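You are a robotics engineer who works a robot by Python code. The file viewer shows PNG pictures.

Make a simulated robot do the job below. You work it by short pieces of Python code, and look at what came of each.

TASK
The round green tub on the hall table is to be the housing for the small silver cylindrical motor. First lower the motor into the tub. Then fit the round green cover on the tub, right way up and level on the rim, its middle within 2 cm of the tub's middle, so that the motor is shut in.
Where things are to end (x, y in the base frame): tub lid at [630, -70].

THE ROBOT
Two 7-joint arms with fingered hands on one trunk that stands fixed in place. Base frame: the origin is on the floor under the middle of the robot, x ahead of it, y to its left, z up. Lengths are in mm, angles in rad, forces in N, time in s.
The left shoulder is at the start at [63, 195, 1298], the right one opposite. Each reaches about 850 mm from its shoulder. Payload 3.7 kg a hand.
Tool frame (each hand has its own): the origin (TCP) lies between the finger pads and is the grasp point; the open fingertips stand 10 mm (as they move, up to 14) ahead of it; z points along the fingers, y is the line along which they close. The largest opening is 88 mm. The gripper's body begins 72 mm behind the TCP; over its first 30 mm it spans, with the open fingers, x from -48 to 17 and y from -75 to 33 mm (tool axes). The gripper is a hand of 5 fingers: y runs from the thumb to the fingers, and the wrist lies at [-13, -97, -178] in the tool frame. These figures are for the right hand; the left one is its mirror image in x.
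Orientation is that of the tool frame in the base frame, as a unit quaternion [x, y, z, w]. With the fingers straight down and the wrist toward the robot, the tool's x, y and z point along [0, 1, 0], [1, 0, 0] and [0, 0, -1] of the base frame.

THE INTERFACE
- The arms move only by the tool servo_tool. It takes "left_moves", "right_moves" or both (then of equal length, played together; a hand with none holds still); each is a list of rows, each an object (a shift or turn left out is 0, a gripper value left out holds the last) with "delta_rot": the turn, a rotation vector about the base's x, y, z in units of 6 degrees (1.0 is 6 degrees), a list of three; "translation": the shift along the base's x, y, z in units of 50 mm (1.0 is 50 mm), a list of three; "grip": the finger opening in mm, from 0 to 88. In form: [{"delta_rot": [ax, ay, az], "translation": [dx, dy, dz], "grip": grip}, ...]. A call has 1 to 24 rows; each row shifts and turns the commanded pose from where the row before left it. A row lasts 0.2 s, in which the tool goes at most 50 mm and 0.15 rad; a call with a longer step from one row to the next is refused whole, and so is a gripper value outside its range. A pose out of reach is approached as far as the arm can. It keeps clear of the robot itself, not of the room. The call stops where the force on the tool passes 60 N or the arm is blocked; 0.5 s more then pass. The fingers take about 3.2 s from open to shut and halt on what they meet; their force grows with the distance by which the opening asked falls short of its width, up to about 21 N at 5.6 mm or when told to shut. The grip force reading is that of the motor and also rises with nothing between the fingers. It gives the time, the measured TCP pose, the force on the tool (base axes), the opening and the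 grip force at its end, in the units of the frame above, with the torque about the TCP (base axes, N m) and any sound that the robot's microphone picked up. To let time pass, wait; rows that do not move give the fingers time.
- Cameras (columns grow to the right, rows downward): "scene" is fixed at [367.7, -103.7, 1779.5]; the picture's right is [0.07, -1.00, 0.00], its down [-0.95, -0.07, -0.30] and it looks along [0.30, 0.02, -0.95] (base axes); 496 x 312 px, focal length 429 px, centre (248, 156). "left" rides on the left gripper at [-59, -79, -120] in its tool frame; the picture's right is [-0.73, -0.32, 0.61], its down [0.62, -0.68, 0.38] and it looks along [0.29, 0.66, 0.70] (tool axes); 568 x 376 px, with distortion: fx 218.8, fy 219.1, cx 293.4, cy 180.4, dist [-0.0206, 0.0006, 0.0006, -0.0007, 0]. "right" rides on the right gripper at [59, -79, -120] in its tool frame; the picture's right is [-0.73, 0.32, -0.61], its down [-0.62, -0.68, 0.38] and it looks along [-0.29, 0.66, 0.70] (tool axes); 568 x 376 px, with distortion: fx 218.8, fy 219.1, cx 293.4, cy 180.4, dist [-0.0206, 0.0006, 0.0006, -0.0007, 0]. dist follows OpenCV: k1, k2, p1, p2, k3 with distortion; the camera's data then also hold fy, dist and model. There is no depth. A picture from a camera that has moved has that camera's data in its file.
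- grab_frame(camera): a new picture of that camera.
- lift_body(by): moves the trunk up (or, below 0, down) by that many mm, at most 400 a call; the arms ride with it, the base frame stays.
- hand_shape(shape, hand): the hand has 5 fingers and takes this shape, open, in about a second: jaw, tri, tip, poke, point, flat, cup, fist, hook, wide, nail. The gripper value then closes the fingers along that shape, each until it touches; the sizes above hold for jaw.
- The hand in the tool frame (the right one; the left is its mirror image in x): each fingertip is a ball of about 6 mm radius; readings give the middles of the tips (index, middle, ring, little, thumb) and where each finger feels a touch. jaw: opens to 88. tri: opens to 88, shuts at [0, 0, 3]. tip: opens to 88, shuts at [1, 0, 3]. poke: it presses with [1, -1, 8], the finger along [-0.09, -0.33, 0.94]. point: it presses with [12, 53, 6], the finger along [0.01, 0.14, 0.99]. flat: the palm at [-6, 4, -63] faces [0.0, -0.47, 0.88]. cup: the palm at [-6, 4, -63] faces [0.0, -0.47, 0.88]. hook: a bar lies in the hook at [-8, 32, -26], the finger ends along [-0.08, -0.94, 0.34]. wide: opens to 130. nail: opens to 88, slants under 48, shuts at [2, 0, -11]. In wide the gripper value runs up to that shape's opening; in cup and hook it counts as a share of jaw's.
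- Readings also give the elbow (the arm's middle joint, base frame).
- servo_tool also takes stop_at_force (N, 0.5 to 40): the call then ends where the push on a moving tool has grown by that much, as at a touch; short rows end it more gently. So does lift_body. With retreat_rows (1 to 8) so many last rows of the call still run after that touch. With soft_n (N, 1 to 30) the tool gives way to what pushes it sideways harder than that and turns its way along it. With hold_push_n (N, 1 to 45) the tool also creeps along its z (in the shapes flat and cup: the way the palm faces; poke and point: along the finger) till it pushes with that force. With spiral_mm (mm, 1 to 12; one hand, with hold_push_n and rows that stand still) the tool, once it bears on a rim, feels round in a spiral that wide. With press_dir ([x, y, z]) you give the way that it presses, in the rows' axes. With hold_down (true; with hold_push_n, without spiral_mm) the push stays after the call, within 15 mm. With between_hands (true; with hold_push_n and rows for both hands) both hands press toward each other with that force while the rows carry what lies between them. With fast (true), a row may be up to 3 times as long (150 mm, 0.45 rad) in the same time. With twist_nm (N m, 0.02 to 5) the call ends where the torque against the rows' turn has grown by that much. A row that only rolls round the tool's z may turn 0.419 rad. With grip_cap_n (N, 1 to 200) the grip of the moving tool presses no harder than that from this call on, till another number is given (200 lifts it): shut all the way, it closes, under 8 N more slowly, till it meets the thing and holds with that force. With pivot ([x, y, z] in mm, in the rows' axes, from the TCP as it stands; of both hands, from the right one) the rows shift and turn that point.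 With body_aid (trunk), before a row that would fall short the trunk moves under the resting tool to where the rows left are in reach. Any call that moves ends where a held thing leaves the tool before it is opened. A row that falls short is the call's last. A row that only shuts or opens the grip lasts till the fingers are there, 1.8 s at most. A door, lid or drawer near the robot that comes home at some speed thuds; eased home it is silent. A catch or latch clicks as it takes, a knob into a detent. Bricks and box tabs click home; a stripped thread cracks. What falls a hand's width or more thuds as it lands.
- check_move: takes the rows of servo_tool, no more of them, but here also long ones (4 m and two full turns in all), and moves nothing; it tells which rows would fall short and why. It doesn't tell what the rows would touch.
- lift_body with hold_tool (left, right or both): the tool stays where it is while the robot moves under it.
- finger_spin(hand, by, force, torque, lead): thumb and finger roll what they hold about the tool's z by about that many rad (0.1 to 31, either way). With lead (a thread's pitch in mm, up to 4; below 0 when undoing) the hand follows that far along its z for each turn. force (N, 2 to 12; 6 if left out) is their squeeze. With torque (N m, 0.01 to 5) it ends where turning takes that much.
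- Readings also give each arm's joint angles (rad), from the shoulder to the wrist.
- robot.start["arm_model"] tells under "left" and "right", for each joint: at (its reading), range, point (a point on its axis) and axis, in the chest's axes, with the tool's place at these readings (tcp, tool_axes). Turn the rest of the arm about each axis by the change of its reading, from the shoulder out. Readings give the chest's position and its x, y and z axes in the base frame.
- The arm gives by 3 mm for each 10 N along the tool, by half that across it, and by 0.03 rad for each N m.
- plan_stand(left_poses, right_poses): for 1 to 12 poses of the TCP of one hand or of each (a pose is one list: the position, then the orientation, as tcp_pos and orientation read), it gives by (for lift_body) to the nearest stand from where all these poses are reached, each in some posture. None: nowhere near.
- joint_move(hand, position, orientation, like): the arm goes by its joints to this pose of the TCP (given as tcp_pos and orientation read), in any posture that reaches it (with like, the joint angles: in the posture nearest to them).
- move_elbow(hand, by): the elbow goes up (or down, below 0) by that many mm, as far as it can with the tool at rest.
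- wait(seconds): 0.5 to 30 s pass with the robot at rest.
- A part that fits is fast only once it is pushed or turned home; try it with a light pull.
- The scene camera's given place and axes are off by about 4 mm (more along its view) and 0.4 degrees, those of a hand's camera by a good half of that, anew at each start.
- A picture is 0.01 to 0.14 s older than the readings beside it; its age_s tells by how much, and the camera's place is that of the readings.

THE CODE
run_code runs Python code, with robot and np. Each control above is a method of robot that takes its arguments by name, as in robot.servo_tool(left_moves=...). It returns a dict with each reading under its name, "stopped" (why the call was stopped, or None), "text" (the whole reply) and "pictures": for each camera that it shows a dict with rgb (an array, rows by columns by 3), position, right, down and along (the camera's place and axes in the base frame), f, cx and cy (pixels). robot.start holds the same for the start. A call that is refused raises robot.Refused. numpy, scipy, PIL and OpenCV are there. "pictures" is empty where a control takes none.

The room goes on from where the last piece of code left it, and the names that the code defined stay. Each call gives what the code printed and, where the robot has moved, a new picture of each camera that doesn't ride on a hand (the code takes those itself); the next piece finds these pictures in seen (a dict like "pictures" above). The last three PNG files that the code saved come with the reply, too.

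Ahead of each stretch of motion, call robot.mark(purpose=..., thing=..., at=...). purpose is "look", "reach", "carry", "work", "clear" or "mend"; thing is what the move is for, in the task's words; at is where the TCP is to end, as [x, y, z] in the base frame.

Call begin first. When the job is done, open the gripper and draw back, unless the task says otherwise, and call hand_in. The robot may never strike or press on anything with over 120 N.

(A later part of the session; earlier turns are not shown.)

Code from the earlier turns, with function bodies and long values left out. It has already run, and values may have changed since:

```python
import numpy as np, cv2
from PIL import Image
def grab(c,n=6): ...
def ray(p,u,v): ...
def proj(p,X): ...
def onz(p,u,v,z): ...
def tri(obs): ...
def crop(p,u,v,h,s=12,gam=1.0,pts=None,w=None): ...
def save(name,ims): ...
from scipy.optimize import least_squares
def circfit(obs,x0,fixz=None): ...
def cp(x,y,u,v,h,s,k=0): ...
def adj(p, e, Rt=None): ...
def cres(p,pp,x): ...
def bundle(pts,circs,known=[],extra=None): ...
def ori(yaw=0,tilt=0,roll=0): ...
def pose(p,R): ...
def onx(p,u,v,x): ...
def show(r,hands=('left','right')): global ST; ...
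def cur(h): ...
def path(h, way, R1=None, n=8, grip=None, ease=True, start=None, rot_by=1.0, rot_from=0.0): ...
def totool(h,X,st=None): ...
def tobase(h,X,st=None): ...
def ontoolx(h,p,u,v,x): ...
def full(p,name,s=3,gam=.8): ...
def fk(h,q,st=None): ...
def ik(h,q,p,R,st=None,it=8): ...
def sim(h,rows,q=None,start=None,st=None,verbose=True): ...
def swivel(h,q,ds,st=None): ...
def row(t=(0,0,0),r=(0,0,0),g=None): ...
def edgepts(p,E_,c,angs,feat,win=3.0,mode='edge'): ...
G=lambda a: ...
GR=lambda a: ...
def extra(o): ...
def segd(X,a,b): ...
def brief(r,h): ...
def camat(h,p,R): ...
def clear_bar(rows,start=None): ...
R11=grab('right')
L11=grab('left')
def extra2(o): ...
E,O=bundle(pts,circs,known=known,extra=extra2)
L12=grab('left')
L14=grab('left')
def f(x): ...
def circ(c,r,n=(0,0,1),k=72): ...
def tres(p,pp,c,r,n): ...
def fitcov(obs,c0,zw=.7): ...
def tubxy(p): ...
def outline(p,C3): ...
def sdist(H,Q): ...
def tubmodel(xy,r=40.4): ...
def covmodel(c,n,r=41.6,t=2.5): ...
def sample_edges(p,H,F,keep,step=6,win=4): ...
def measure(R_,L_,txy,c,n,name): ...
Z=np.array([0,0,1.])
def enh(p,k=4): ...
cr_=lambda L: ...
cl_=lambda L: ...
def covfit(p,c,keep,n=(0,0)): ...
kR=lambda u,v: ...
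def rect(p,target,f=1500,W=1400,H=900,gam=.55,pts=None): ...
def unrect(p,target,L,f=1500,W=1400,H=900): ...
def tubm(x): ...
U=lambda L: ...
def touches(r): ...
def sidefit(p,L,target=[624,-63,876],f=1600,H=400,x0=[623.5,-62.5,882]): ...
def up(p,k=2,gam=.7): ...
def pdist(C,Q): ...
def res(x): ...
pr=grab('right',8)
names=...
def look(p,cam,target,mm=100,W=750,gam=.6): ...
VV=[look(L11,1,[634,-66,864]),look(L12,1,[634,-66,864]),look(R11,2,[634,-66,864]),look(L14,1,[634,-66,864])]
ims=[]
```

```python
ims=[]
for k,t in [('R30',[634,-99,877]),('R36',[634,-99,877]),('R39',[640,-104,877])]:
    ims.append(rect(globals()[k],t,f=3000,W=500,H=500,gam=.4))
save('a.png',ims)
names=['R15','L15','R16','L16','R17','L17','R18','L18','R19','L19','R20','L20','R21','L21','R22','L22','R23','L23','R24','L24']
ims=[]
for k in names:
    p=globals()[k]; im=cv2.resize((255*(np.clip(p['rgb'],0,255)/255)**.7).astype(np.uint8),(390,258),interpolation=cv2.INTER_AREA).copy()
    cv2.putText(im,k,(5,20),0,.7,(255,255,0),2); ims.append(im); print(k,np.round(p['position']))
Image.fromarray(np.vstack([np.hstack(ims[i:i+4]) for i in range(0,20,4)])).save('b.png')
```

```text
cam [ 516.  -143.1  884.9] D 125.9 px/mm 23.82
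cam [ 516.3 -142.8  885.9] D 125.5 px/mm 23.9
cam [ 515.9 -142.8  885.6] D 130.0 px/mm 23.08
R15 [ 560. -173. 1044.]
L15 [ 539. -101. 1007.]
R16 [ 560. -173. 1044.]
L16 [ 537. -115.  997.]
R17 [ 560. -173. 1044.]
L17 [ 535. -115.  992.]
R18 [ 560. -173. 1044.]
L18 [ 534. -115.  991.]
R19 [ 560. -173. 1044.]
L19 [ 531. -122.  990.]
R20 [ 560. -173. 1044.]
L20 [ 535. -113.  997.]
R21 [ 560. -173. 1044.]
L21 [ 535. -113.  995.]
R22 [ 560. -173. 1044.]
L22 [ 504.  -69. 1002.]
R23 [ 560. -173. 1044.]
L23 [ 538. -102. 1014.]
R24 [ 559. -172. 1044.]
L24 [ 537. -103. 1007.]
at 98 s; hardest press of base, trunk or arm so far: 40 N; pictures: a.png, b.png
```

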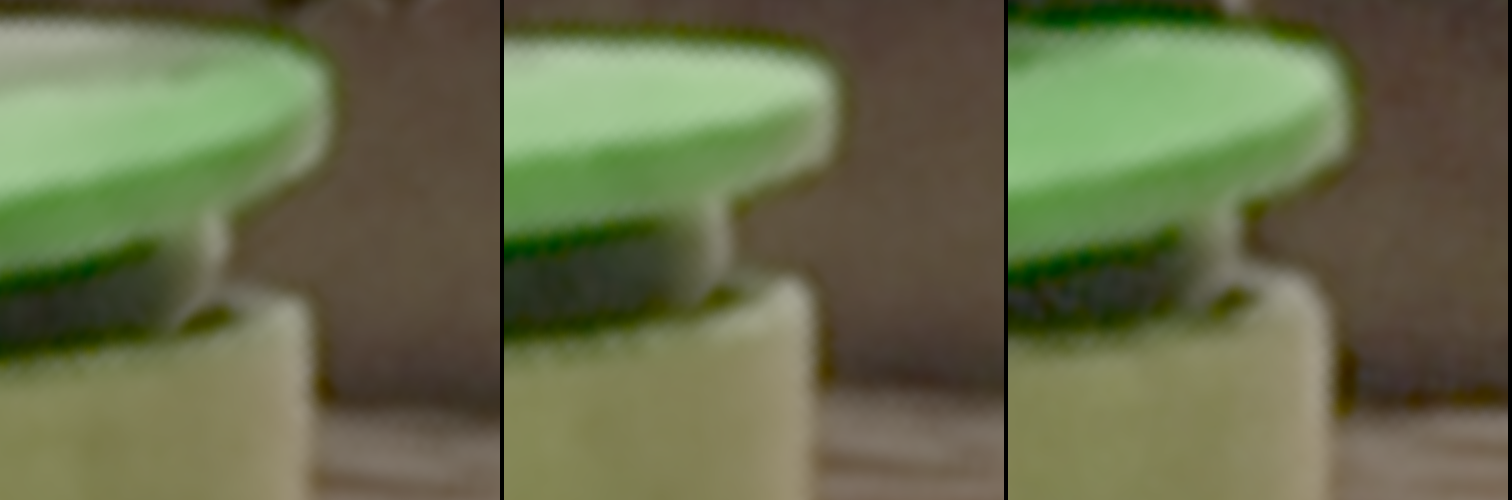

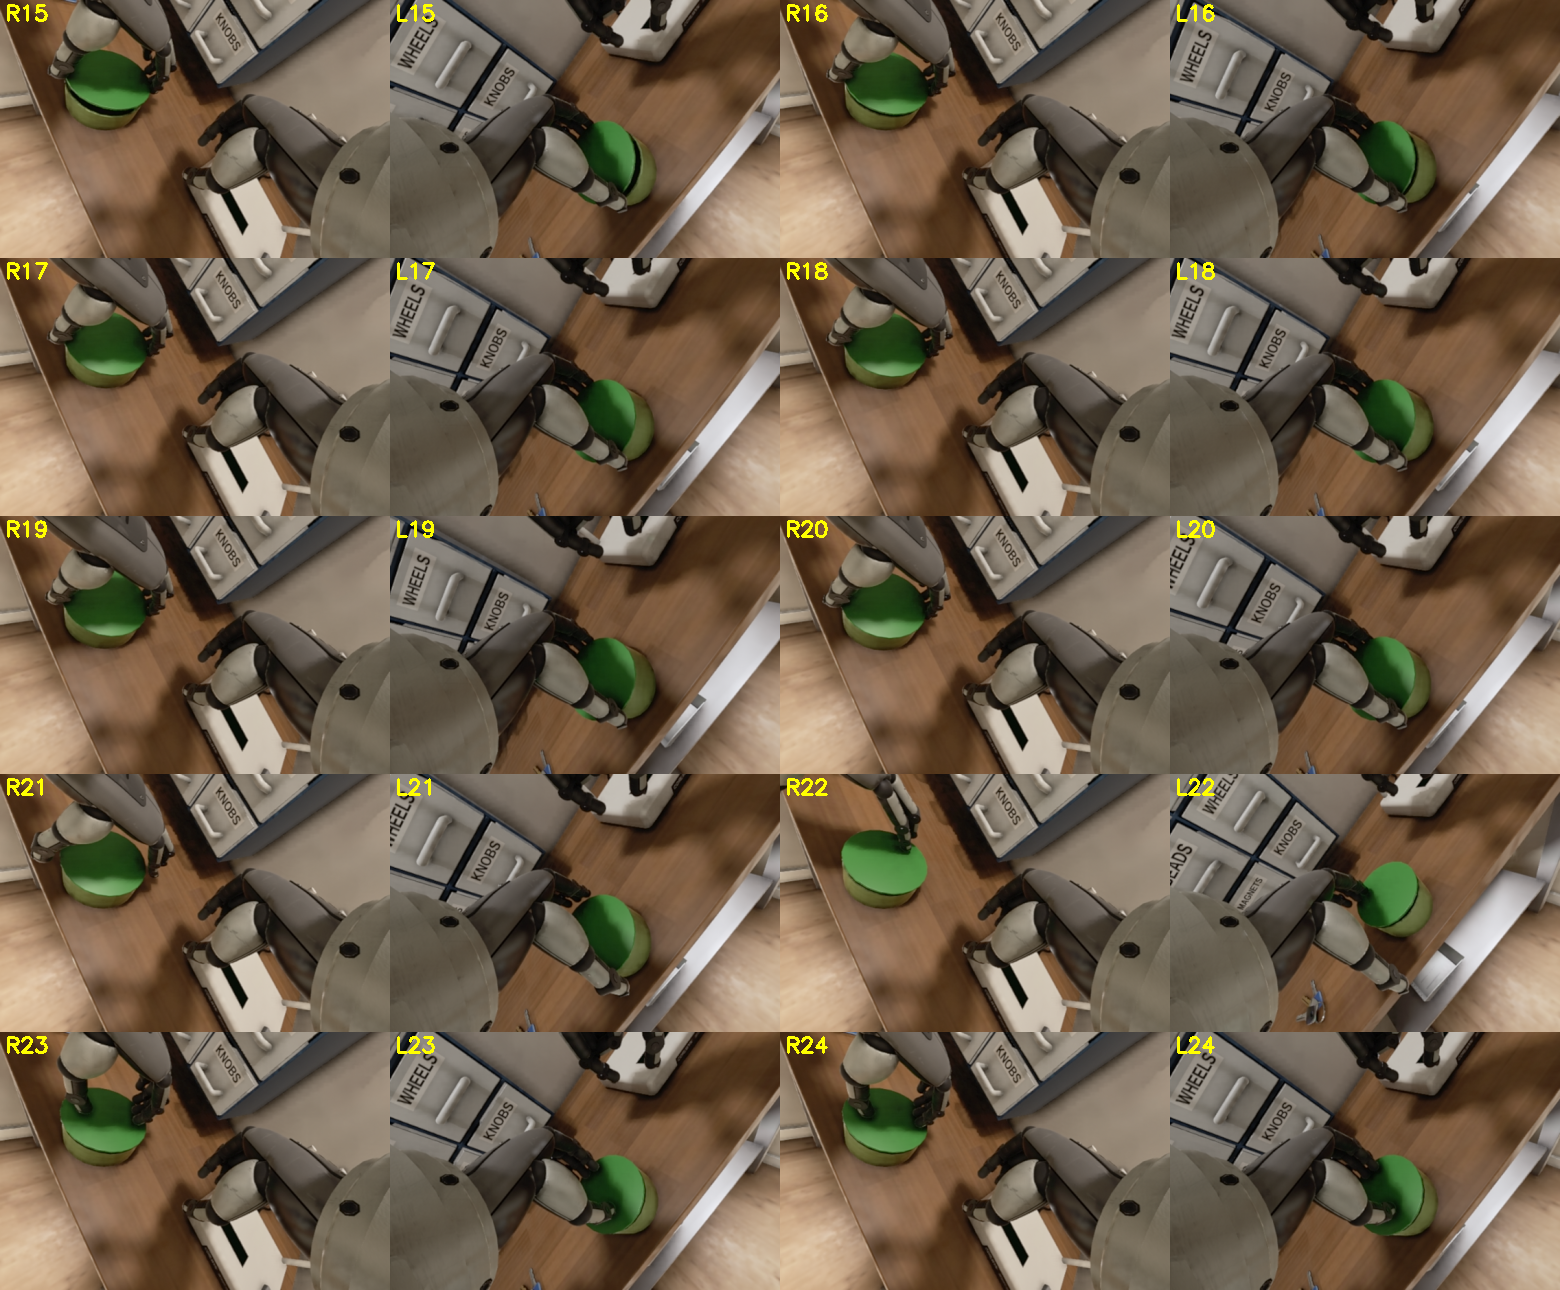

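```python
p0,R0=cur('left')
robot.mark(purpose='mend',thing='round green cover',at=[630,-73,874])
piv=[float(a) for a in np.array([644,-70,871.5])-p0]
ax=np.array([0.14,0.99,0])
rows=[row((0,0,-.3),ax*1.0) for i in range(6)]+[row(),row(),row()]
r=robot.servo_tool(left_moves=rows,pivot=piv,grip_cap_n=18)
brief(r,'left')
pr=grab('right',8); pr['cam']=2
save('a.png',[rect(pr,[630,-68,862],f=1500,W=1400,H=1000)])
```

```text
time: 99.7
left_tcp_pos: [630.8, -72.7, 874.7]
left_orientation: [0.787, 0.616, -0.031, 0.033]
left_wrist_force: [2.0, -1.2, 7.6]
left_mean force: [0.7, -1.21, 7.26]
left_wrist_torque: [-0.05, -0.42, -0.06]
left_finger_gap: 77.3
left_gripper_force: 17.8
left_shape: wide
left_fingertips: [[-5.4, 45.9, 2.7], [9.3, 44.7, 3.0], [22.6, 42.7, 0.1], [36.0, 39.6, -12.1], [0.1, -45.0, 2.8]]
left_touch: [[-5.3, 41.0, -4.1], [8.9, 40.8, 4.1], [22.3, 40.2, -4.8], -, [-0.1, -39.8, -4.7]]
left_joint angles: [1.405, 0.257, -1.089, 1.89, 0.478, -1.588, 1.023]
left_elbow: [457.2, 250.6, 938.0]
left joints allow a turn about the tool's z of: [3.84, -1.92]
chest position: [166.8, -0.1, 1131.7]
hardest press of base, trunk or arm so far: 40 N
stops so far: 2
other elbow [187.8, -273.0, 797.1]

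cam [ 515.9 -142.9  885.7] D 136.4 px/mm 10.99
at 100 s; hardest press of base, trunk or arm so far: 40 N; pictures: scene, a.png
```

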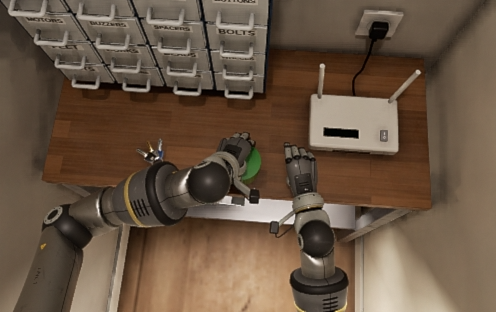

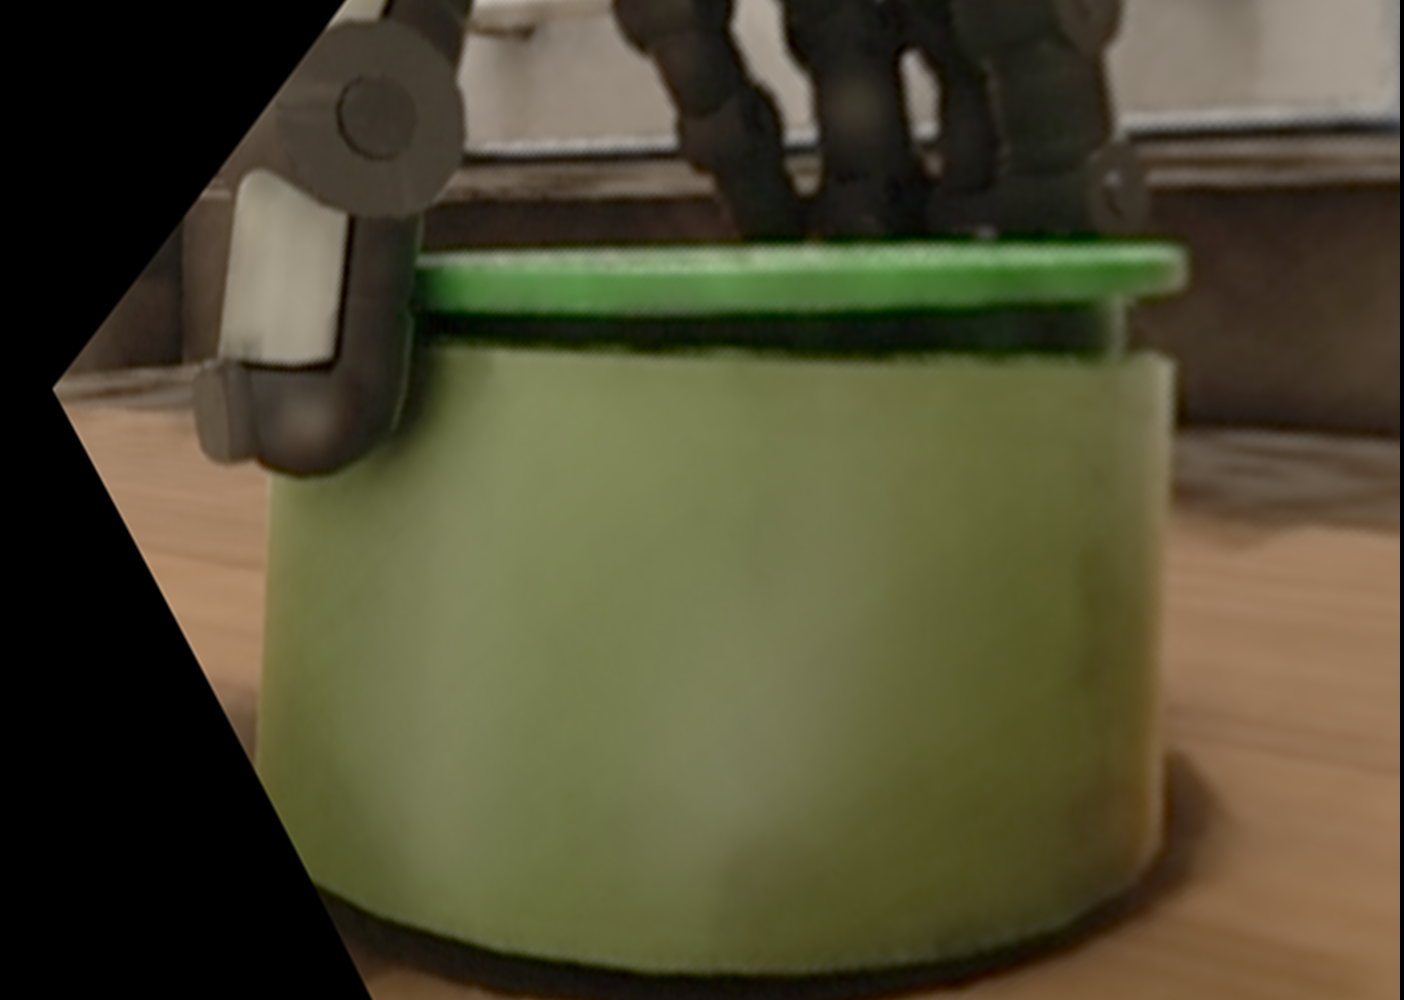

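```python
pK=pr
p0,R0=cur('left')
robot.mark(purpose='mend',thing='round green cover',at=[630,-73,877])
piv=[float(a) for a in np.array([669,-73,831])-p0]
rows=[row((0,0,.8),-ax*1.3) for i in range(3)]+[row((0,0,1)),row(),row(g=92),row((0,0,4),g=92),row((0,0,7),g=92),row((0,0,7),g=92),row((0,0,3),g=92)]
r=robot.servo_tool(left_moves=rows,pivot=piv)
brief(r,'left')
pr=grab('right',10); pr['cam']=2; pL=pr
save('a.png',[rect(pr,[630,-68,862],f=1500,W=1400,H=1100)])
```

```text
time: 102.8
left_tcp_pos: [626.2, -71.0, 893.2]
left_orientation: [0.786, 0.616, -0.015, 0.049]
left_wrist_force: [-0.8, -0.5, -0.6]
left_wrist_torque: [0.0, 0.0, -0.02]
left_finger_gap: 91.0
left_gripper_force: 0.1
left_shape: wide
left_fingertips: [[-4.3, 51.5, 2.0], [9.8, 51.7, 1.6], [22.6, 51.7, -1.0], [35.5, 49.0, -16.7], [0.0, -53.0, 0.1]]
left_joint angles: [1.426, 0.265, -1.094, 1.946, 0.457, -1.616, 1.052]
left_elbow: [461.1, 255.4, 944.0]
left joints allow a turn about the tool's z of: [3.84, -1.92]
chest position: [167.4, -0.1, 1131.5]
hardest press of base, trunk or arm so far: 40 N
stops so far: 2
other elbow [187.8, -273.0, 797.1]

cam [ 516.3 -142.9  885.8] D 136.1 px/mm 11.02
at 103 s; hardest press of base, trunk or arm so far: 40 N; pictures: scene, a.png
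```

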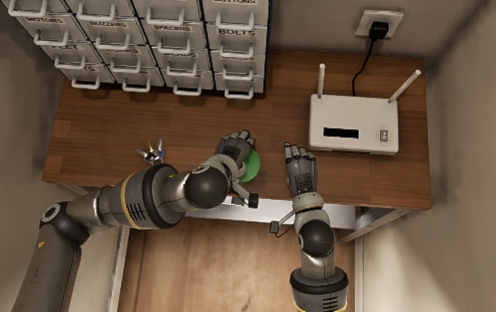

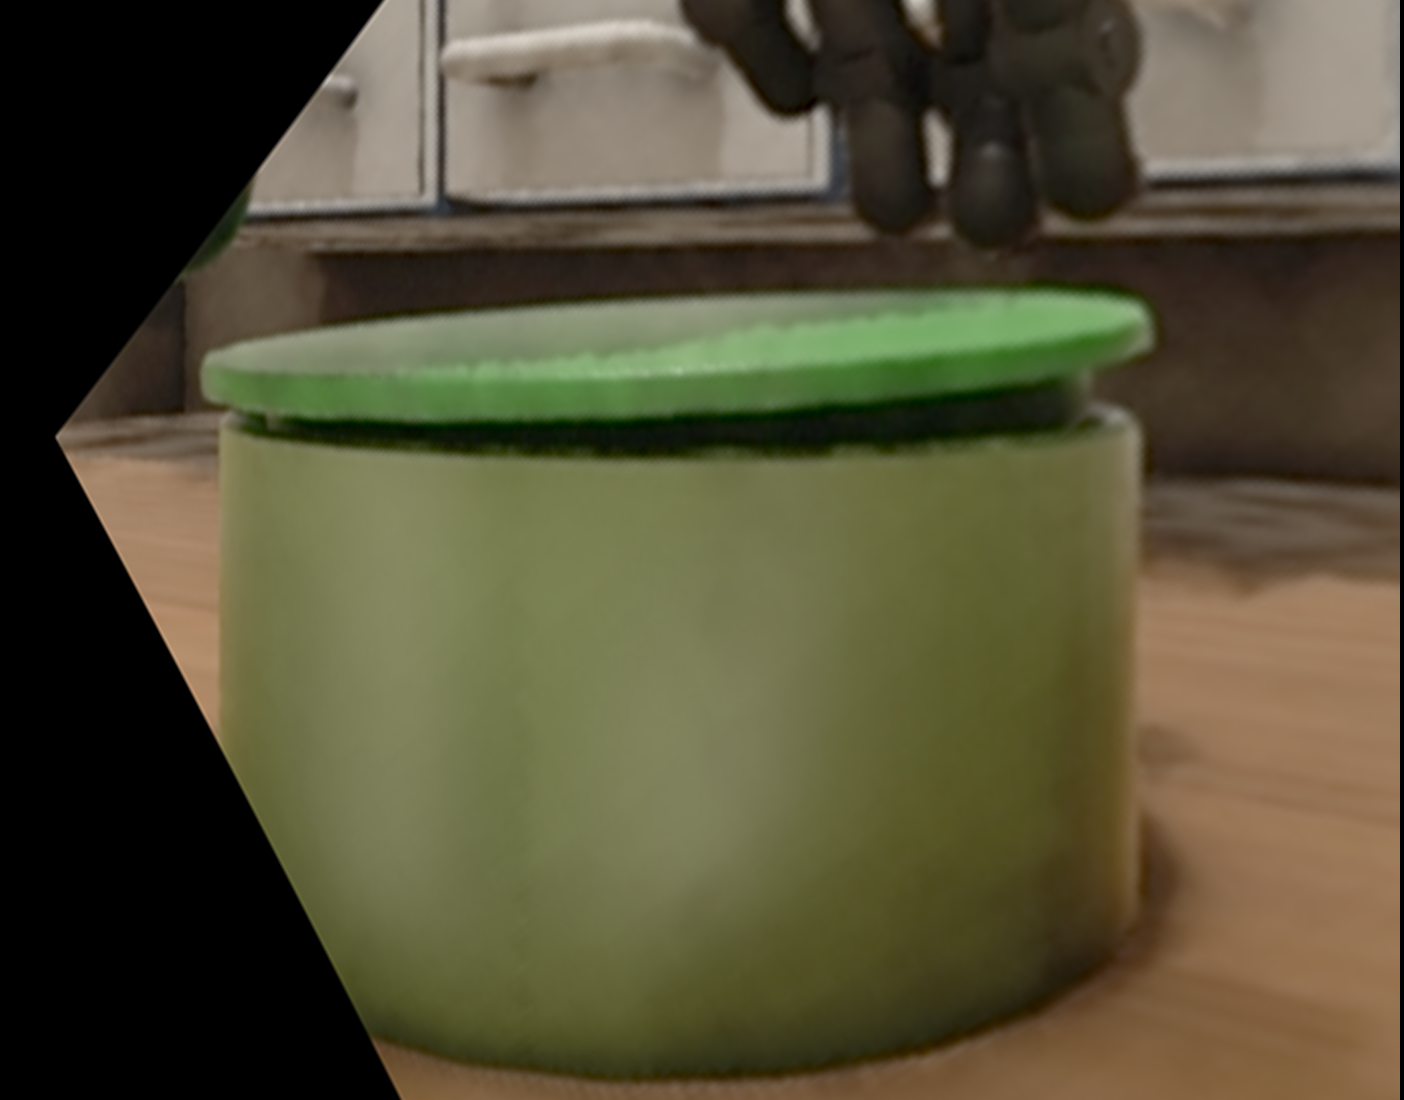

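```python
from scipy.ndimage import map_coordinates, gaussian_filter
def nrm(x): 
    n=np.array([np.tan(np.radians(x[0])),np.tan(np.radians(x[1])),1.]); return n/np.linalg.norm(n)
def arc(c,n,r,az):
    a=np.cross([0,1,0],n);a/=np.linalg.norm(a);b=np.cross(n,a); t=np.radians(np.atleast_1d(az))
    return c+r*(np.cos(t)[:,None]*a+np.sin(t)[:,None]*b)
def feats(pa,x,kind,left=True):
    c=np.array(x[:3]);n=nrm(x[3:5]); v=pa['position']-c; a0=np.degrees(np.arctan2(v[1],v[0])); D=np.hypot(*v[:2]); F=[]
    if kind=='cov':
        tg=np.degrees(np.arccos(41.5/D))
        P=arc(c-3*n,n,41.4,a0+np.arange(-55 if left else -20,65,4)); F+=[(p,-n) for p in P]
        if v@n>2.5: P=arc(c,n,41.2,a0+np.arange(100,255 if left else 232,6))
        else: P=arc(c,n,41.2,a0+np.arange(100,232,6))
        F+=[(p,n) for p in P]
        for s in ([1,-1] if left else [1]):
            for h in (1.2,1.5,1.8):
                p=arc(c-h*n,n,41.5,a0+s*tg)[0]; F.append((p,(p-c+h*n)/41.5))
    else:
        tg=np.degrees(np.arccos(40/D))
        F+=[(p,n) for p in arc(c,n,39.3,a0+np.arange(-15,55,4))]
        for h in np.arange(2,5.5,.7):
            p=arc(c-h*n,n,40,a0+tg)[0]; F.append((p,(p-c+h*n)/40))
    return np.array([f[0] for f in F]),np.array([f[1] for f in F])
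def efit(p,x0,kind,left=True,prior=None):
    pa=adj(p,E[2]); Y=gaussian_filter(p['rgb']@[.299,.587,.114],.5); x=np.array(x0,float)
    for w in (3.5,2,1.2,1.2):
        P,N=feats(pa,x,kind,left); q=proj(pa,P); d=proj(pa,P+.1*N)-q; sc=np.linalg.norm(d,axis=1)*10; d/=np.linalg.norm(d,axis=1)[:,None]
        s=np.arange(-w,w+.01,.05); S=q[:,None]+s[None,:,None]*d[:,None]
        g=lambda S:map_coordinates(Y,[S[...,1],S[...,0]],order=3)
        G=g(S-.5*d[:,None])-g(S+.5*d[:,None]); k=G.argmax(1); ok=(k>0)&(k<len(s)-1); e=S[np.arange(len(k)),k]
        def res(y):
            P,_=feats(pa,y,kind,left); r=((proj(pa,P)-e)*d).sum(1)/sc
            return np.r_[r[ok],prior(y)]
        so=least_squares(res,x,loss='soft_l1',f_scale=.2); x=so.x
    return x,so.fun.std(),ok.mean()
GU={'R27':(627,-67,882.3,-5,-5.5,1),'R29':(625,-66,882.3,-6.3,-4,1),'R30':(623.5,-62.5,882.2,-6.8,1.8,1),'R31':(624,-62.5,881.5,-3.2,1,1),'R32':(624,-62.5,881.5,-3.2,1,1),'R33':(624,-62.5,881.2,-3,1,1),'R34':(624,-62.5,881.2,-4.2,1,1),'R35':(624,-62.5,881.5,-4.2,1,1),'R36':(624,-62.5,881.5,-4.3,1,1),'pJ':(630,-68,881.5,-4,1,0),'pL':(628.5,-66.5,881.5,-4.3,1,1)}
ims=[]
for k,g in GU.items():
    p=globals()[k]; u=np.array([.83,.55])
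    x,sd,okf=efit(p,g[:5],'cov',bool(g[5]),prior=lambda y:[(0.02 if g[5] else 1)*((y[:2]-g[:2])@u)])
    t,sd2,ok2=efit(p,[x[0]+.5,x[1],874.1,0,0],'tub',prior=lambda y:[(y[:2]-x[:2])@u-.4,y[3],y[4]])
    print(k,'cover',x.round(2),'tilt',np.hypot(x[3],x[4]).round(2),round(sd,2),round(okf,2),'| rim',t.round(2),round(sd2,2),round(ok2,2),'| gap',round(x[2]-3-t[2],2))
```

```text
Traceback (most recent call last):
  File "code83", line 40, in <module>
    x,sd,okf=efit(p,g[:5],'cov',bool(g[5]),prior=lambda y:[(0.02 if g[5] else 1)*((y[:2]-g[:2])@u)])
             ~~~~^^^^^^^^^^^^^^^^^^^^^^^^^^^^^^^^^^^^^^^^^^^^^^^^^^^^^^^^^^^^^^^^^^^^^^^^^^^^^^^^^^^
  File "code83", line 34, in efit
    so=least_squares(res,x,loss='soft_l1',f_scale=.2); x=so.x
  File "code83", line 32, in res
    P,_=feats(pa,y,kind,left); r=((proj(pa,P)-e)*d).sum(1)/sc
                                   ~~~~~~~~~~^~
ValueError: operands could not be broadcast together with shapes (58,2) (62,2)
at 103 s; hardest press of base, trunk or arm so far: 40 N; pictures: none, as the robot has not moved
```

```python
def feats(pa,x,kind,left=True):
    c=np.array(x[:3]);n=nrm(x[3:5]); v=pa['position']-c; a0=np.degrees(np.arctan2(v[1],v[0])); D=np.hypot(*v[:2]); F=[]
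    if kind=='cov':
        tg=np.degrees(np.arccos(41.5/D))
        P=arc(c-3*n,n,41.4,a0+np.arange(-55 if left else -20,65,4)); F+=[(p,-n) for p in P]
        P=arc(c,n,41.2,a0+np.arange(100,255 if left else 225,6))
        F+=[(p,n) for p in P]
        for s in ([1,-1] if left else [1]):
            for h in (1.2,1.5,1.8):
                p=arc(c-h*n,n,41.5,a0+s*tg)[0]; F.append((p,(p-c+h*n)/41.5))
    else:
        tg=np.degrees(np.arccos(40/D))
        F+=[(p,n) for p in arc(c,n,39.3,a0+np.arange(10,55,3))]
        for h in np.arange(2,5.5,.7):
            p=arc(c-h*n,n,40,a0+tg)[0]; F.append((p,(p-c+h*n)/40))
    return np.array([f[0] for f in F]),np.array([f[1] for f in F])
def both(p,g,k=''):
    u=np.array([.83,.55]); g=np.array(g,float)
    x,sd,okf=efit(p,g[:5],'cov',bool(g[5]),prior=lambda y:[(0.02 if g[5] else 1)*((y[:2]-g[:2])@u)])
    t,sd2,ok2=efit(p,[x[0]+.5,x[1],874.1,0,0],'tub',prior=lambda y:[(y[:2]-x[:2])@u-.4,y[3],y[4]])
    print(k,'cover',x.round(2).tolist(),'tilt',np.hypot(x[3],x[4]).round(2),round(sd,2),round(okf,2),'| rim',t[:3].round(2).tolist(),round(sd2,2),round(ok2,2),'| gap',round(x[2]-3-t[2],2)); return x,t
for k,g in GU.items(): both(globals()[k],g,k)
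```

```text
R27 cover [625.47, -69.37, 881.82, -3.9, -3.77] tilt 5.43 0.18 0.73 | rim [625.72, -69.0, 873.76] 0.18 1.0 | gap 5.06
R29 cover [622.9, -68.15, 882.59, -5.31, -3.03] tilt 6.11 0.22 0.74 | rim [628.83, -76.37, 872.94] 0.13 0.5 | gap 6.65
R30 cover [623.85, -61.98, 881.81, -7.03, 1.53] tilt 7.19 0.09 0.94 | rim [624.64, -62.47, 874.41] 0.32 1.0 | gap 4.4
R31 cover [624.19, -62.36, 881.89, -4.24, 1.25] tilt 4.42 0.13 0.97 | rim [624.85, -62.65, 874.15] 0.24 0.9 | gap 4.75
R32 cover [624.12, -62.23, 881.92, -4.07, 1.24] tilt 4.26 0.17 0.92 | rim [624.8, -62.52, 874.56] 0.05 0.8 | gap 4.36
R33 cover [592.54, -110.24, 883.56, -0.27, 2.68] tilt 2.69 0.22 0.61 | rim [593.48, -110.93, 874.06] 0.16 0.6 | gap 6.5
R34 cover [624.41, -61.93, 881.07, -4.6, 1.35] tilt 4.79 0.13 0.92 | rim [625.11, -62.26, 873.73] 0.14 0.7 | gap 4.34
R35 cover [624.12, -62.42, 882.58, -3.67, 1.21] tilt 3.87 0.15 0.9 | rim [624.81, -62.73, 875.27] 0.05 0.8 | gap 4.31
R36 cover [624.32, -61.93, 882.56, -3.84, 1.17] tilt 4.02 0.06 0.98 | rim [624.99, -62.24, 875.14] 0.25 0.9 | gap 4.42
pJ cover [629.76, -67.64, 882.58, -3.39, 1.12] tilt 3.57 0.1 1.0 | rim [630.49, -68.01, 874.68] 0.03 0.75 | gap 4.9
pL cover [629.75, -65.57, 882.58, -3.7, 1.06] tilt 3.85 0.07 0.98 | rim [630.52, -66.03, 874.59] 0.16 0.85 | gap 4.99
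at 103 s; hardest press of base, trunk or arm so far: 40 N; pictures: none, as the robot has not moved
```

```python
robot.mark(purpose='work',thing='round green cover',at=[628.6,-67.4,886])
rows=path('left',[[627,-70,897],[628.6,-67.4,896]],ori(-15,0,1),n=7,grip=56)
sim('left',rows)
r=robot.servo_tool(left_moves=rows); brief(r,'left')
r=robot.servo_tool(left_moves=[row() for i in range(8)],hold_push_n=20,press_dir=[0,0,-1]); brief(r,'left'); touches(r)
pr=grab('right',10); pr['cam']=2; pM=pr
save('a.png',[rect(pr,[630,-68,872],f=1500,W=1400,H=800)])
```

```text
left tcp [629. -67. 896.] elbow [470. 249. 955.] wrist [ 539.  -27. 1074.] q [ 1.47  0.24 -1.1   1.9   0.52 -1.68  1.  ] table gap 158 max|y| 256
time: 104.3
left_tcp_pos: [628.7, -69.6, 895.1]
left_orientation: [0.793, 0.609, -0.006, 0.008]
left_wrist_force: [-0.4, 0.3, 0.2]
left_wrist_torque: [0.01, 0.03, 0.0]
left_finger_gap: 56.1
left_gripper_force: 0.0
left_shape: wide
left_fingertips: [[-5.2, 33.8, 3.0], [8.8, 33.9, 2.7], [23.4, 34.4, 0.1], [34.9, 34.0, -9.4], [-0.2, -33.4, 3.7]]
left_joint angles: [1.468, 0.239, -1.1, 1.897, 0.51, -1.672, 1.0]
left_elbow: [465.1, 247.9, 956.7]
left joints allow a turn about the tool's z of: [3.84, -2.094]
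chest position: [167.5, -0.2, 1131.5]
hardest press of base, trunk or arm so far: 40 N
stops so far: 2
other elbow [187.8, -273.0, 797.1]

time: 106.1
left_tcp_pos: [630.7, -68.8, 888.5]
left_orientation: [0.793, 0.609, 0.004, 0.02]
left_wrist_force: [-1.1, 0.7, 20.5]
left_mean force: [-0.9, 0.34, 14.24]
left_wrist_torque: [-0.06, -0.6, 0.06]
left_finger_gap: 55.1
left_gripper_force: 0.0
left_shape: wide
left_fingertips: [[-5.2, 33.8, 3.0], [8.4, 32.7, 3.1], [23.4, 34.4, 0.1], [34.9, 34.0, -9.4], [0.1, -35.2, 2.6]]
left_touch: [[-7.8, 36.9, 9.7], [10.3, 33.5, 9.4], -, -, [-3.4, -39.2, 9.7]]
left_joint angles: [1.449, 0.248, -1.114, 1.901, 0.468, -1.639, 1.002]
left_elbow: [464.3, 250.1, 950.5]
left joints allow a turn about the tool's z of: [3.84, -2.094]
chest position: [165.4, 0.6, 1133.9]
hardest press of base, trunk or arm so far: 40 N
stops so far: 2
other elbow [189.6, -268.8, 798.5]

[[664.6, -86.1, 880.3], [666.0, -67.7, 880.1], None, None, [592.3, -62.2, 877.4]]
cam [ 514.5 -143.4  884.2] D 137.9 px/mm 10.88
at 106 s; hardest press of base, trunk or arm so far: 40 N; pictures: scene, a.png
```

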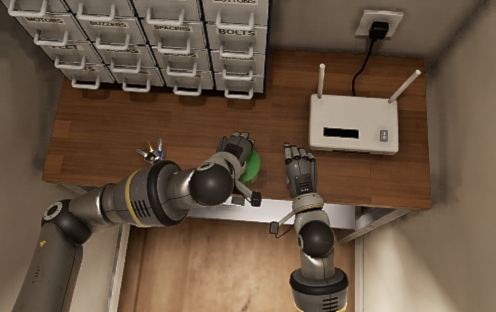

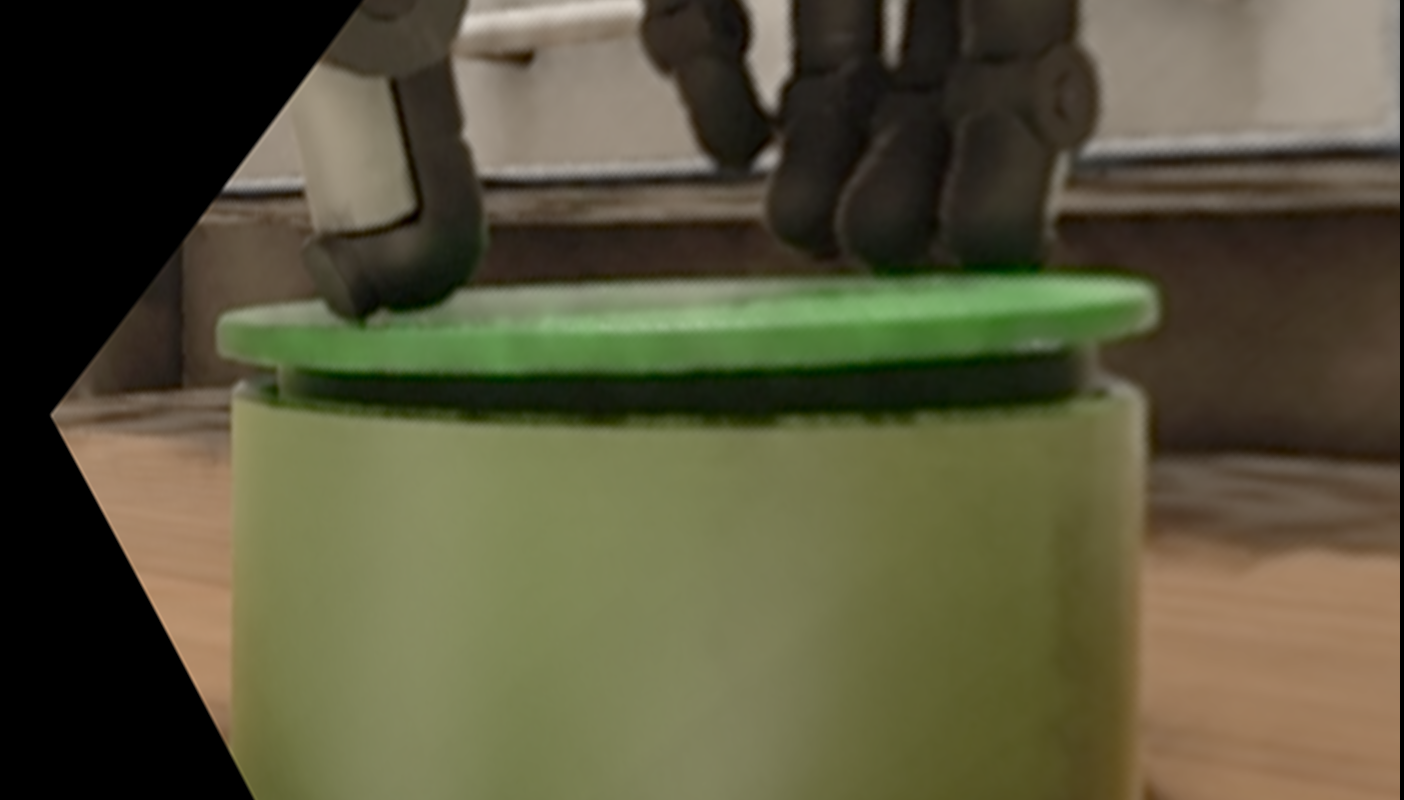

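```python
both(pM,(630,-65.6,881.5,-2.3,.7,1),'pM')
robot.mark(purpose='work',thing='round green cover',at=[629,-68,886])
p0,R0=cur('left'); ax=np.array([0.259,0.966,0])
piv=[float(a) for a in np.array([665,-77,880])-p0]
r=robot.servo_tool(left_moves=[row((-.6,.15,0),ax*.8) for i in range(5)]+[row() for i in range(5)],pivot=piv,hold_push_n=38,press_dir=[0,0,-1]); brief(r,'left'); touches(r)
pr=grab('right',10); pr['cam']=2; pN=pr
save('a.png',[rect(pr,[630,-68,872],f=1500,W=1400,H=800)])
```

```text
pM cover [629.88, -66.65, 881.54, -2.02, 0.78] tilt 2.17 0.11 0.95 | rim [630.58, -66.97, 874.14] 0.1 0.9 | gap 4.4
time: 108.3
left_tcp_pos: [630.4, -70.0, 890.1]
left_orientation: [0.792, 0.61, -0.007, 0.006]
left_wrist_force: [-0.6, 2.4, 37.7]
left_mean force: [-0.88, 2.5, 37.9]
left_wrist_torque: [-0.13, -1.25, 0.12]
left_finger_gap: 55.8
left_gripper_force: 0.1
left_shape: wide
left_fingertips: [[-6.0, 33.6, 3.1], [9.2, 34.3, 3.1], [23.4, 34.4, 0.1], [34.9, 34.0, -9.4], [0.1, -34.3, 2.8]]
left_touch: [[-9.2, 37.2, 9.8], [9.2, 34.0, 8.1], -, -, -]
left_joint angles: [1.454, 0.232, -1.1, 1.874, 0.497, -1.658, 0.991]
left_elbow: [463.3, 243.6, 949.3]
left joints allow a turn about the tool's z of: [3.665, -2.094]
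chest position: [162.6, 0.1, 1134.5]
hardest press of base, trunk or arm so far: 40 N
stops so far: 2
other elbow [189.1, -271.0, 801.2]

[[664.0, -88.6, 880.5], [665.6, -69.9, 881.9], None, None, None]
cam [ 512.6 -141.5  886.1] D 138.5 px/mm 10.83
at 108 s; hardest press of base, trunk or arm so far: 40 N; pictures: scene, a.png
```

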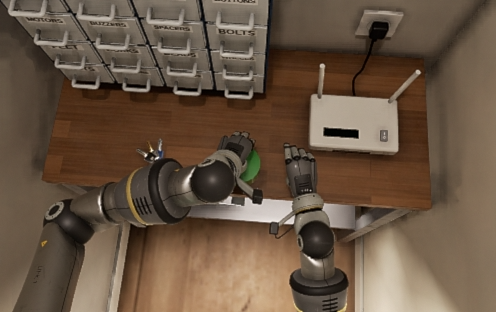

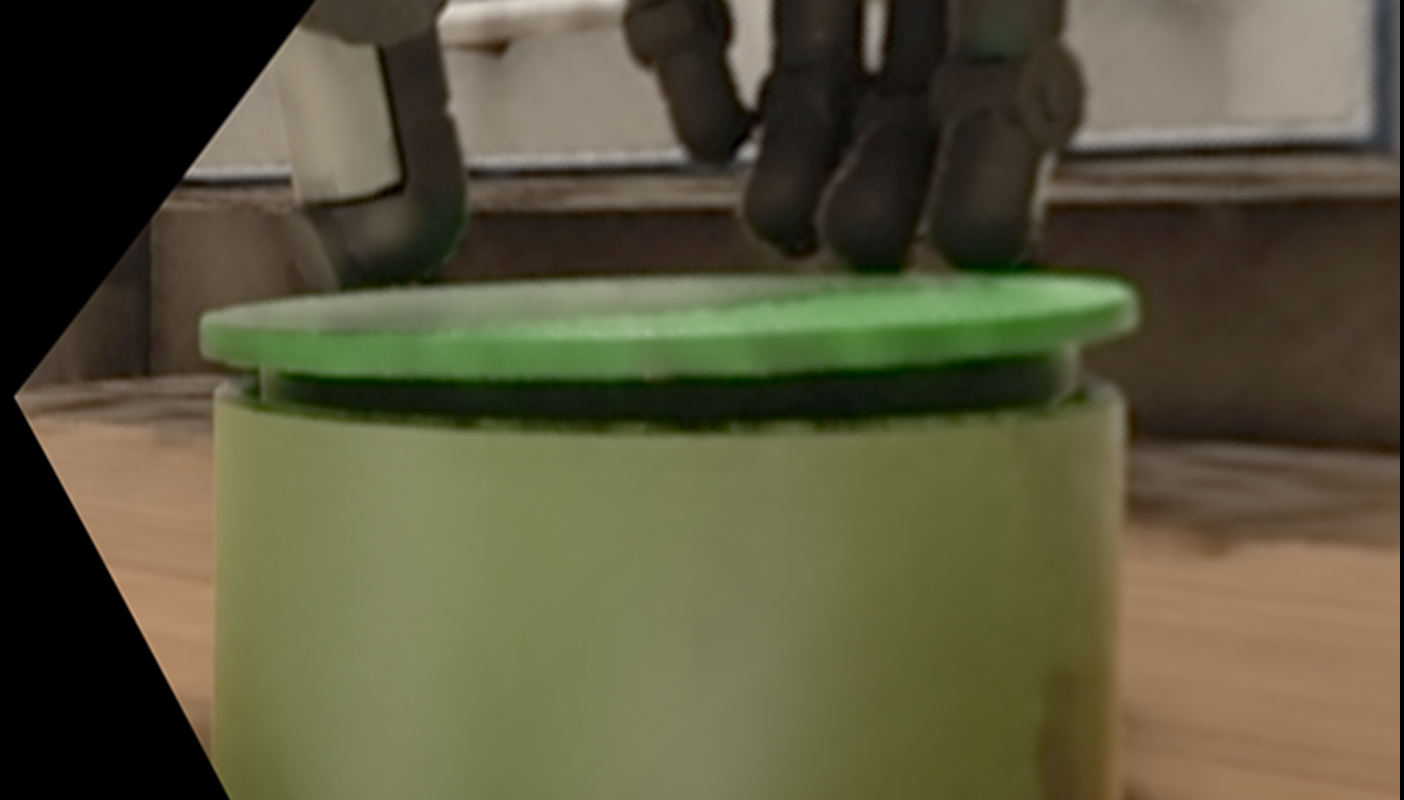

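```python
both(pN,(629,-65.6,881.5,-2.,.7,1),'pN')
robot.mark(purpose='work',thing='round green cover',at=[628,-69,887])
r=robot.servo_tool(left_moves=[row((-.9,.25,0)) for i in range(4)]+[row() for i in range(2)],hold_push_n=45,press_dir=[0,0,-1]); brief(r,'left')
r=robot.servo_tool(left_moves=[row((0,0,-1)) for i in range(4)]+[row() for i in range(3)]); brief(r,'left'); touches(r)
pr=grab('right',10); pr['cam']=2; pO=pr
save('a.png',[rect(pr,[630,-68,872],f=1500,W=1400,H=800)])
```

```text
pN cover [629.05, -65.36, 881.59, -1.78, 0.73] tilt 1.93 0.07 0.98 | rim [629.74, -65.67, 874.16] 0.07 0.8 | gap 4.43
time: 110.0
left_tcp_pos: [627.0, -69.9, 888.9]
left_orientation: [0.793, 0.609, 0.0, 0.013]
left_wrist_force: [-0.3, 2.5, 45.2]
left_mean force: [-0.03, 1.05, 44.93]
left_wrist_torque: [-0.08, -1.63, 0.04]
left_finger_gap: 55.4
left_gripper_force: 0.0
left_shape: wide
left_fingertips: [[-5.7, 31.9, 3.3], [9.4, 35.7, 3.0], [23.4, 34.4, 0.1], [34.9, 34.0, -9.4], [0.1, -34.3, 2.8]]
left_touch: [[-8.0, 33.5, 10.4], [9.2, 36.4, 9.9], -, -, -]
left_joint angles: [1.445, 0.239, -1.107, 1.894, 0.476, -1.653, 0.997]
left_elbow: [466.5, 247.8, 947.6]
left joints allow a turn about the tool's z of: [3.665, -2.094]
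chest position: [162.1, -0.1, 1134.6]
hardest press of base, trunk or arm so far: 40 N
stops so far: 2
other elbow [189.1, -266.9, 796.6]

time: 112.1
left_tcp_pos: [628.6, -70.3, 888.5]
left_orientation: [0.793, 0.609, 0.002, 0.017]
left_wrist_force: [1.0, 1.6, 48.5]
left_mean force: [0.71, 0.96, 48.6]
left_wrist_torque: [-0.07, -1.78, 0.04]
left_finger_gap: 57.5
left_gripper_force: 0.0
left_shape: wide
left_fingertips: [[-4.6, 35.1, 3.6], [9.3, 35.0, 3.1], [23.4, 34.4, 0.1], [34.9, 34.0, -9.4], [0.1, -34.3, 2.8]]
left_touch: [[-9.3, 39.2, 9.6], [10.2, 34.7, 9.1], -, -, -]
left_joint angles: [1.442, 0.241, -1.108, 1.895, 0.469, -1.646, 0.998]
left_elbow: [463.9, 247.4, 949.2]
left joints allow a turn about the tool's z of: [3.665, -2.094]
chest position: [162.4, 0.6, 1133.2]
hardest press of base, trunk or arm so far: 40 N
stops so far: 2
other elbow [189.7, -270.1, 795.3]

[[664.3, -89.6, 880.2], [665.0, -69.6, 880.2], None, None, None]
cam [ 511.7 -142.4  886.8] D 139.7 px/mm 10.74
at 112 s; hardest press of base, trunk or arm so far: 40 N; pictures: scene, a.png
```

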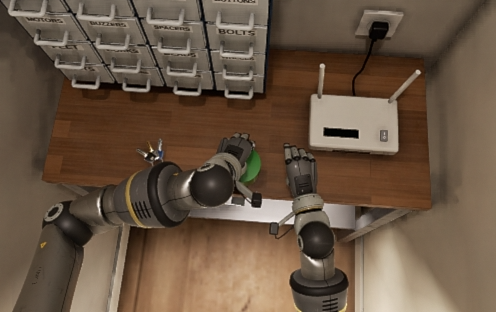

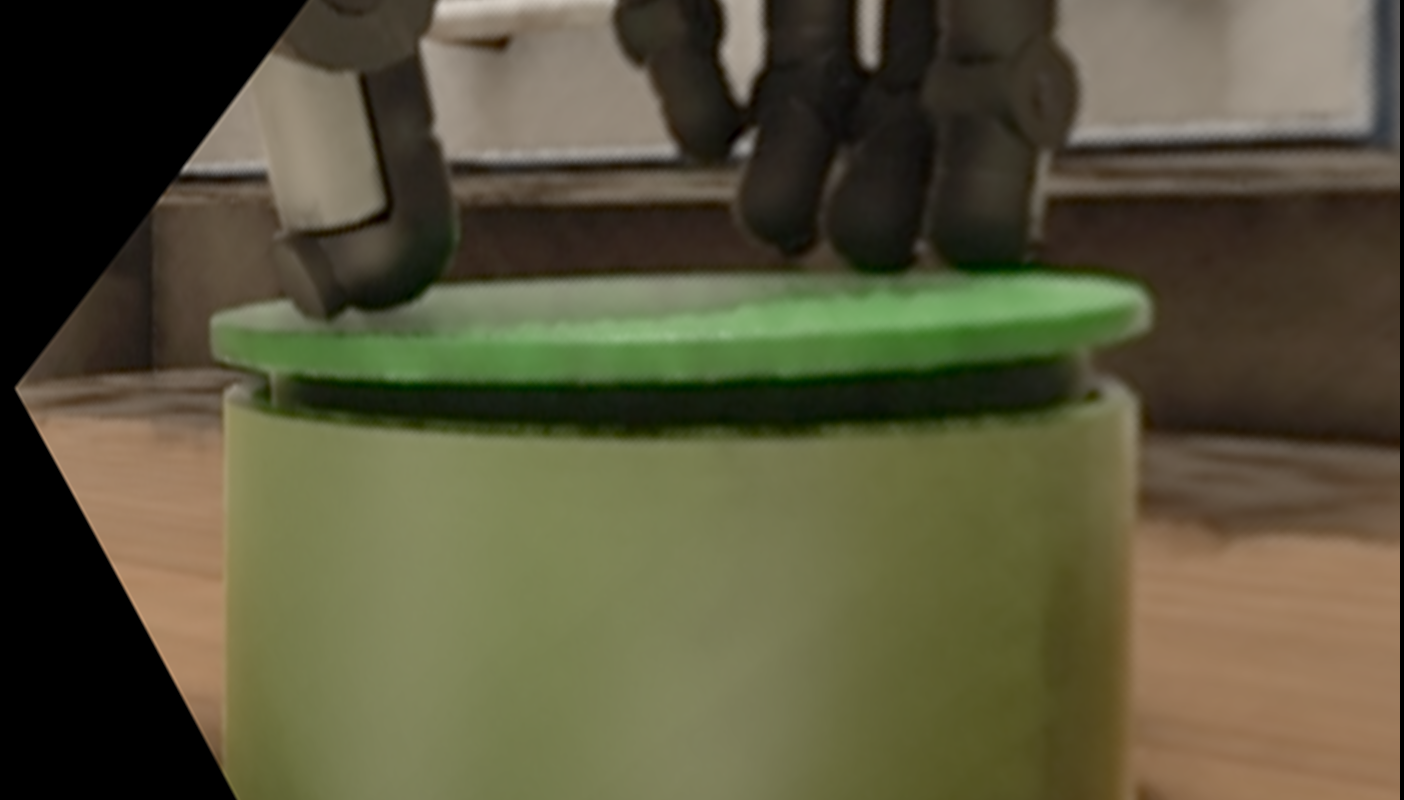

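```python
both(pO,(629,-66,881.5,-2.,.7,1),'pO')
robot.mark(purpose='work',thing='round green cover',at=[626,-69,893])
r=robot.servo_tool(left_moves=[row((.5,0,4),-ax*.4) for i in range(5)]); brief(r,'left')
r=robot.servo_tool(left_moves=[row() for i in range(6)],hold_push_n=1,press_dir=[0,0,-1]); brief(r,'left'); touches(r)
pr=grab('right',10); pr['cam']=2; pP=pr
save('a.png',[rect(pr,[630,-68,872],f=1500,W=1400,H=800)])
```

```text
pO cover [628.22, -67.07, 881.71, -1.83, 0.69] tilt 1.96 0.11 0.92 | rim [628.87, -67.34, 874.31] 0.07 0.75 | gap 4.4
time: 113.6
left_tcp_pos: [626.6, -70.3, 891.9]
left_orientation: [0.795, 0.607, -0.001, 0.007]
left_wrist_force: [0.4, -2.0, 19.1]
left_wrist_torque: [-0.05, -0.69, -0.04]
left_finger_gap: 55.2
left_gripper_force: 0.0
left_shape: wide
left_fingertips: [[-5.2, 33.6, 2.8], [9.5, 34.7, 5.8], [23.4, 34.4, 0.1], [34.9, 34.0, -9.4], [0.1, -34.3, 2.8]]
left_touch: [-, [8.9, 34.8, 12.2], -, -, -]
left_joint angles: [1.456, 0.236, -1.1, 1.899, 0.49, -1.67, 0.986]
left_elbow: [467.3, 246.5, 952.7]
left joints allow a turn about the tool's z of: [3.665, -2.094]
chest position: [166.5, -1.7, 1132.7]
hardest press of base, trunk or arm so far: 40 N
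stops so far: 2
other elbow [189.7, -270.1, 795.3]

time: 115.3
left_tcp_pos: [626.0, -68.5, 891.4]
left_orientation: [0.793, 0.609, -0.013, -0.008]
left_wrist_force: [-0.1, -0.1, 0.2]
left_mean force: [0.47, -0.8, 4.24]
left_wrist_torque: [-0.01, -0.04, -0.01]
left_finger_gap: 55.9
left_gripper_force: 0.1
left_shape: wide
left_fingertips: [[-5.2, 33.6, 2.8], [9.0, 34.1, 3.3], [23.4, 34.4, 0.1], [34.9, 34.0, -9.4], [0.1, -34.3, 2.8]]
left_touch: [[-8.0, 35.6, 10.3], -, -, -, -]
left_joint angles: [1.457, 0.229, -1.087, 1.885, 0.524, -1.693, 0.979]
left_elbow: [465.3, 244.7, 951.5]
left joints allow a turn about the tool's z of: [3.665, -2.094]
chest position: [167.0, -0.9, 1132.9]
hardest press of base, trunk or arm so far: 40 N
stops so far: 2
other elbow [189.7, -270.1, 795.3]

[[658.0, -85.4, 880.2], None, None, None, None]
cam [ 515.7 -143.3  886.5] D 136.8 px/mm 10.96
at 115 s; hardest press of base, trunk or arm so far: 40 N; pictures: scene, a.png
```

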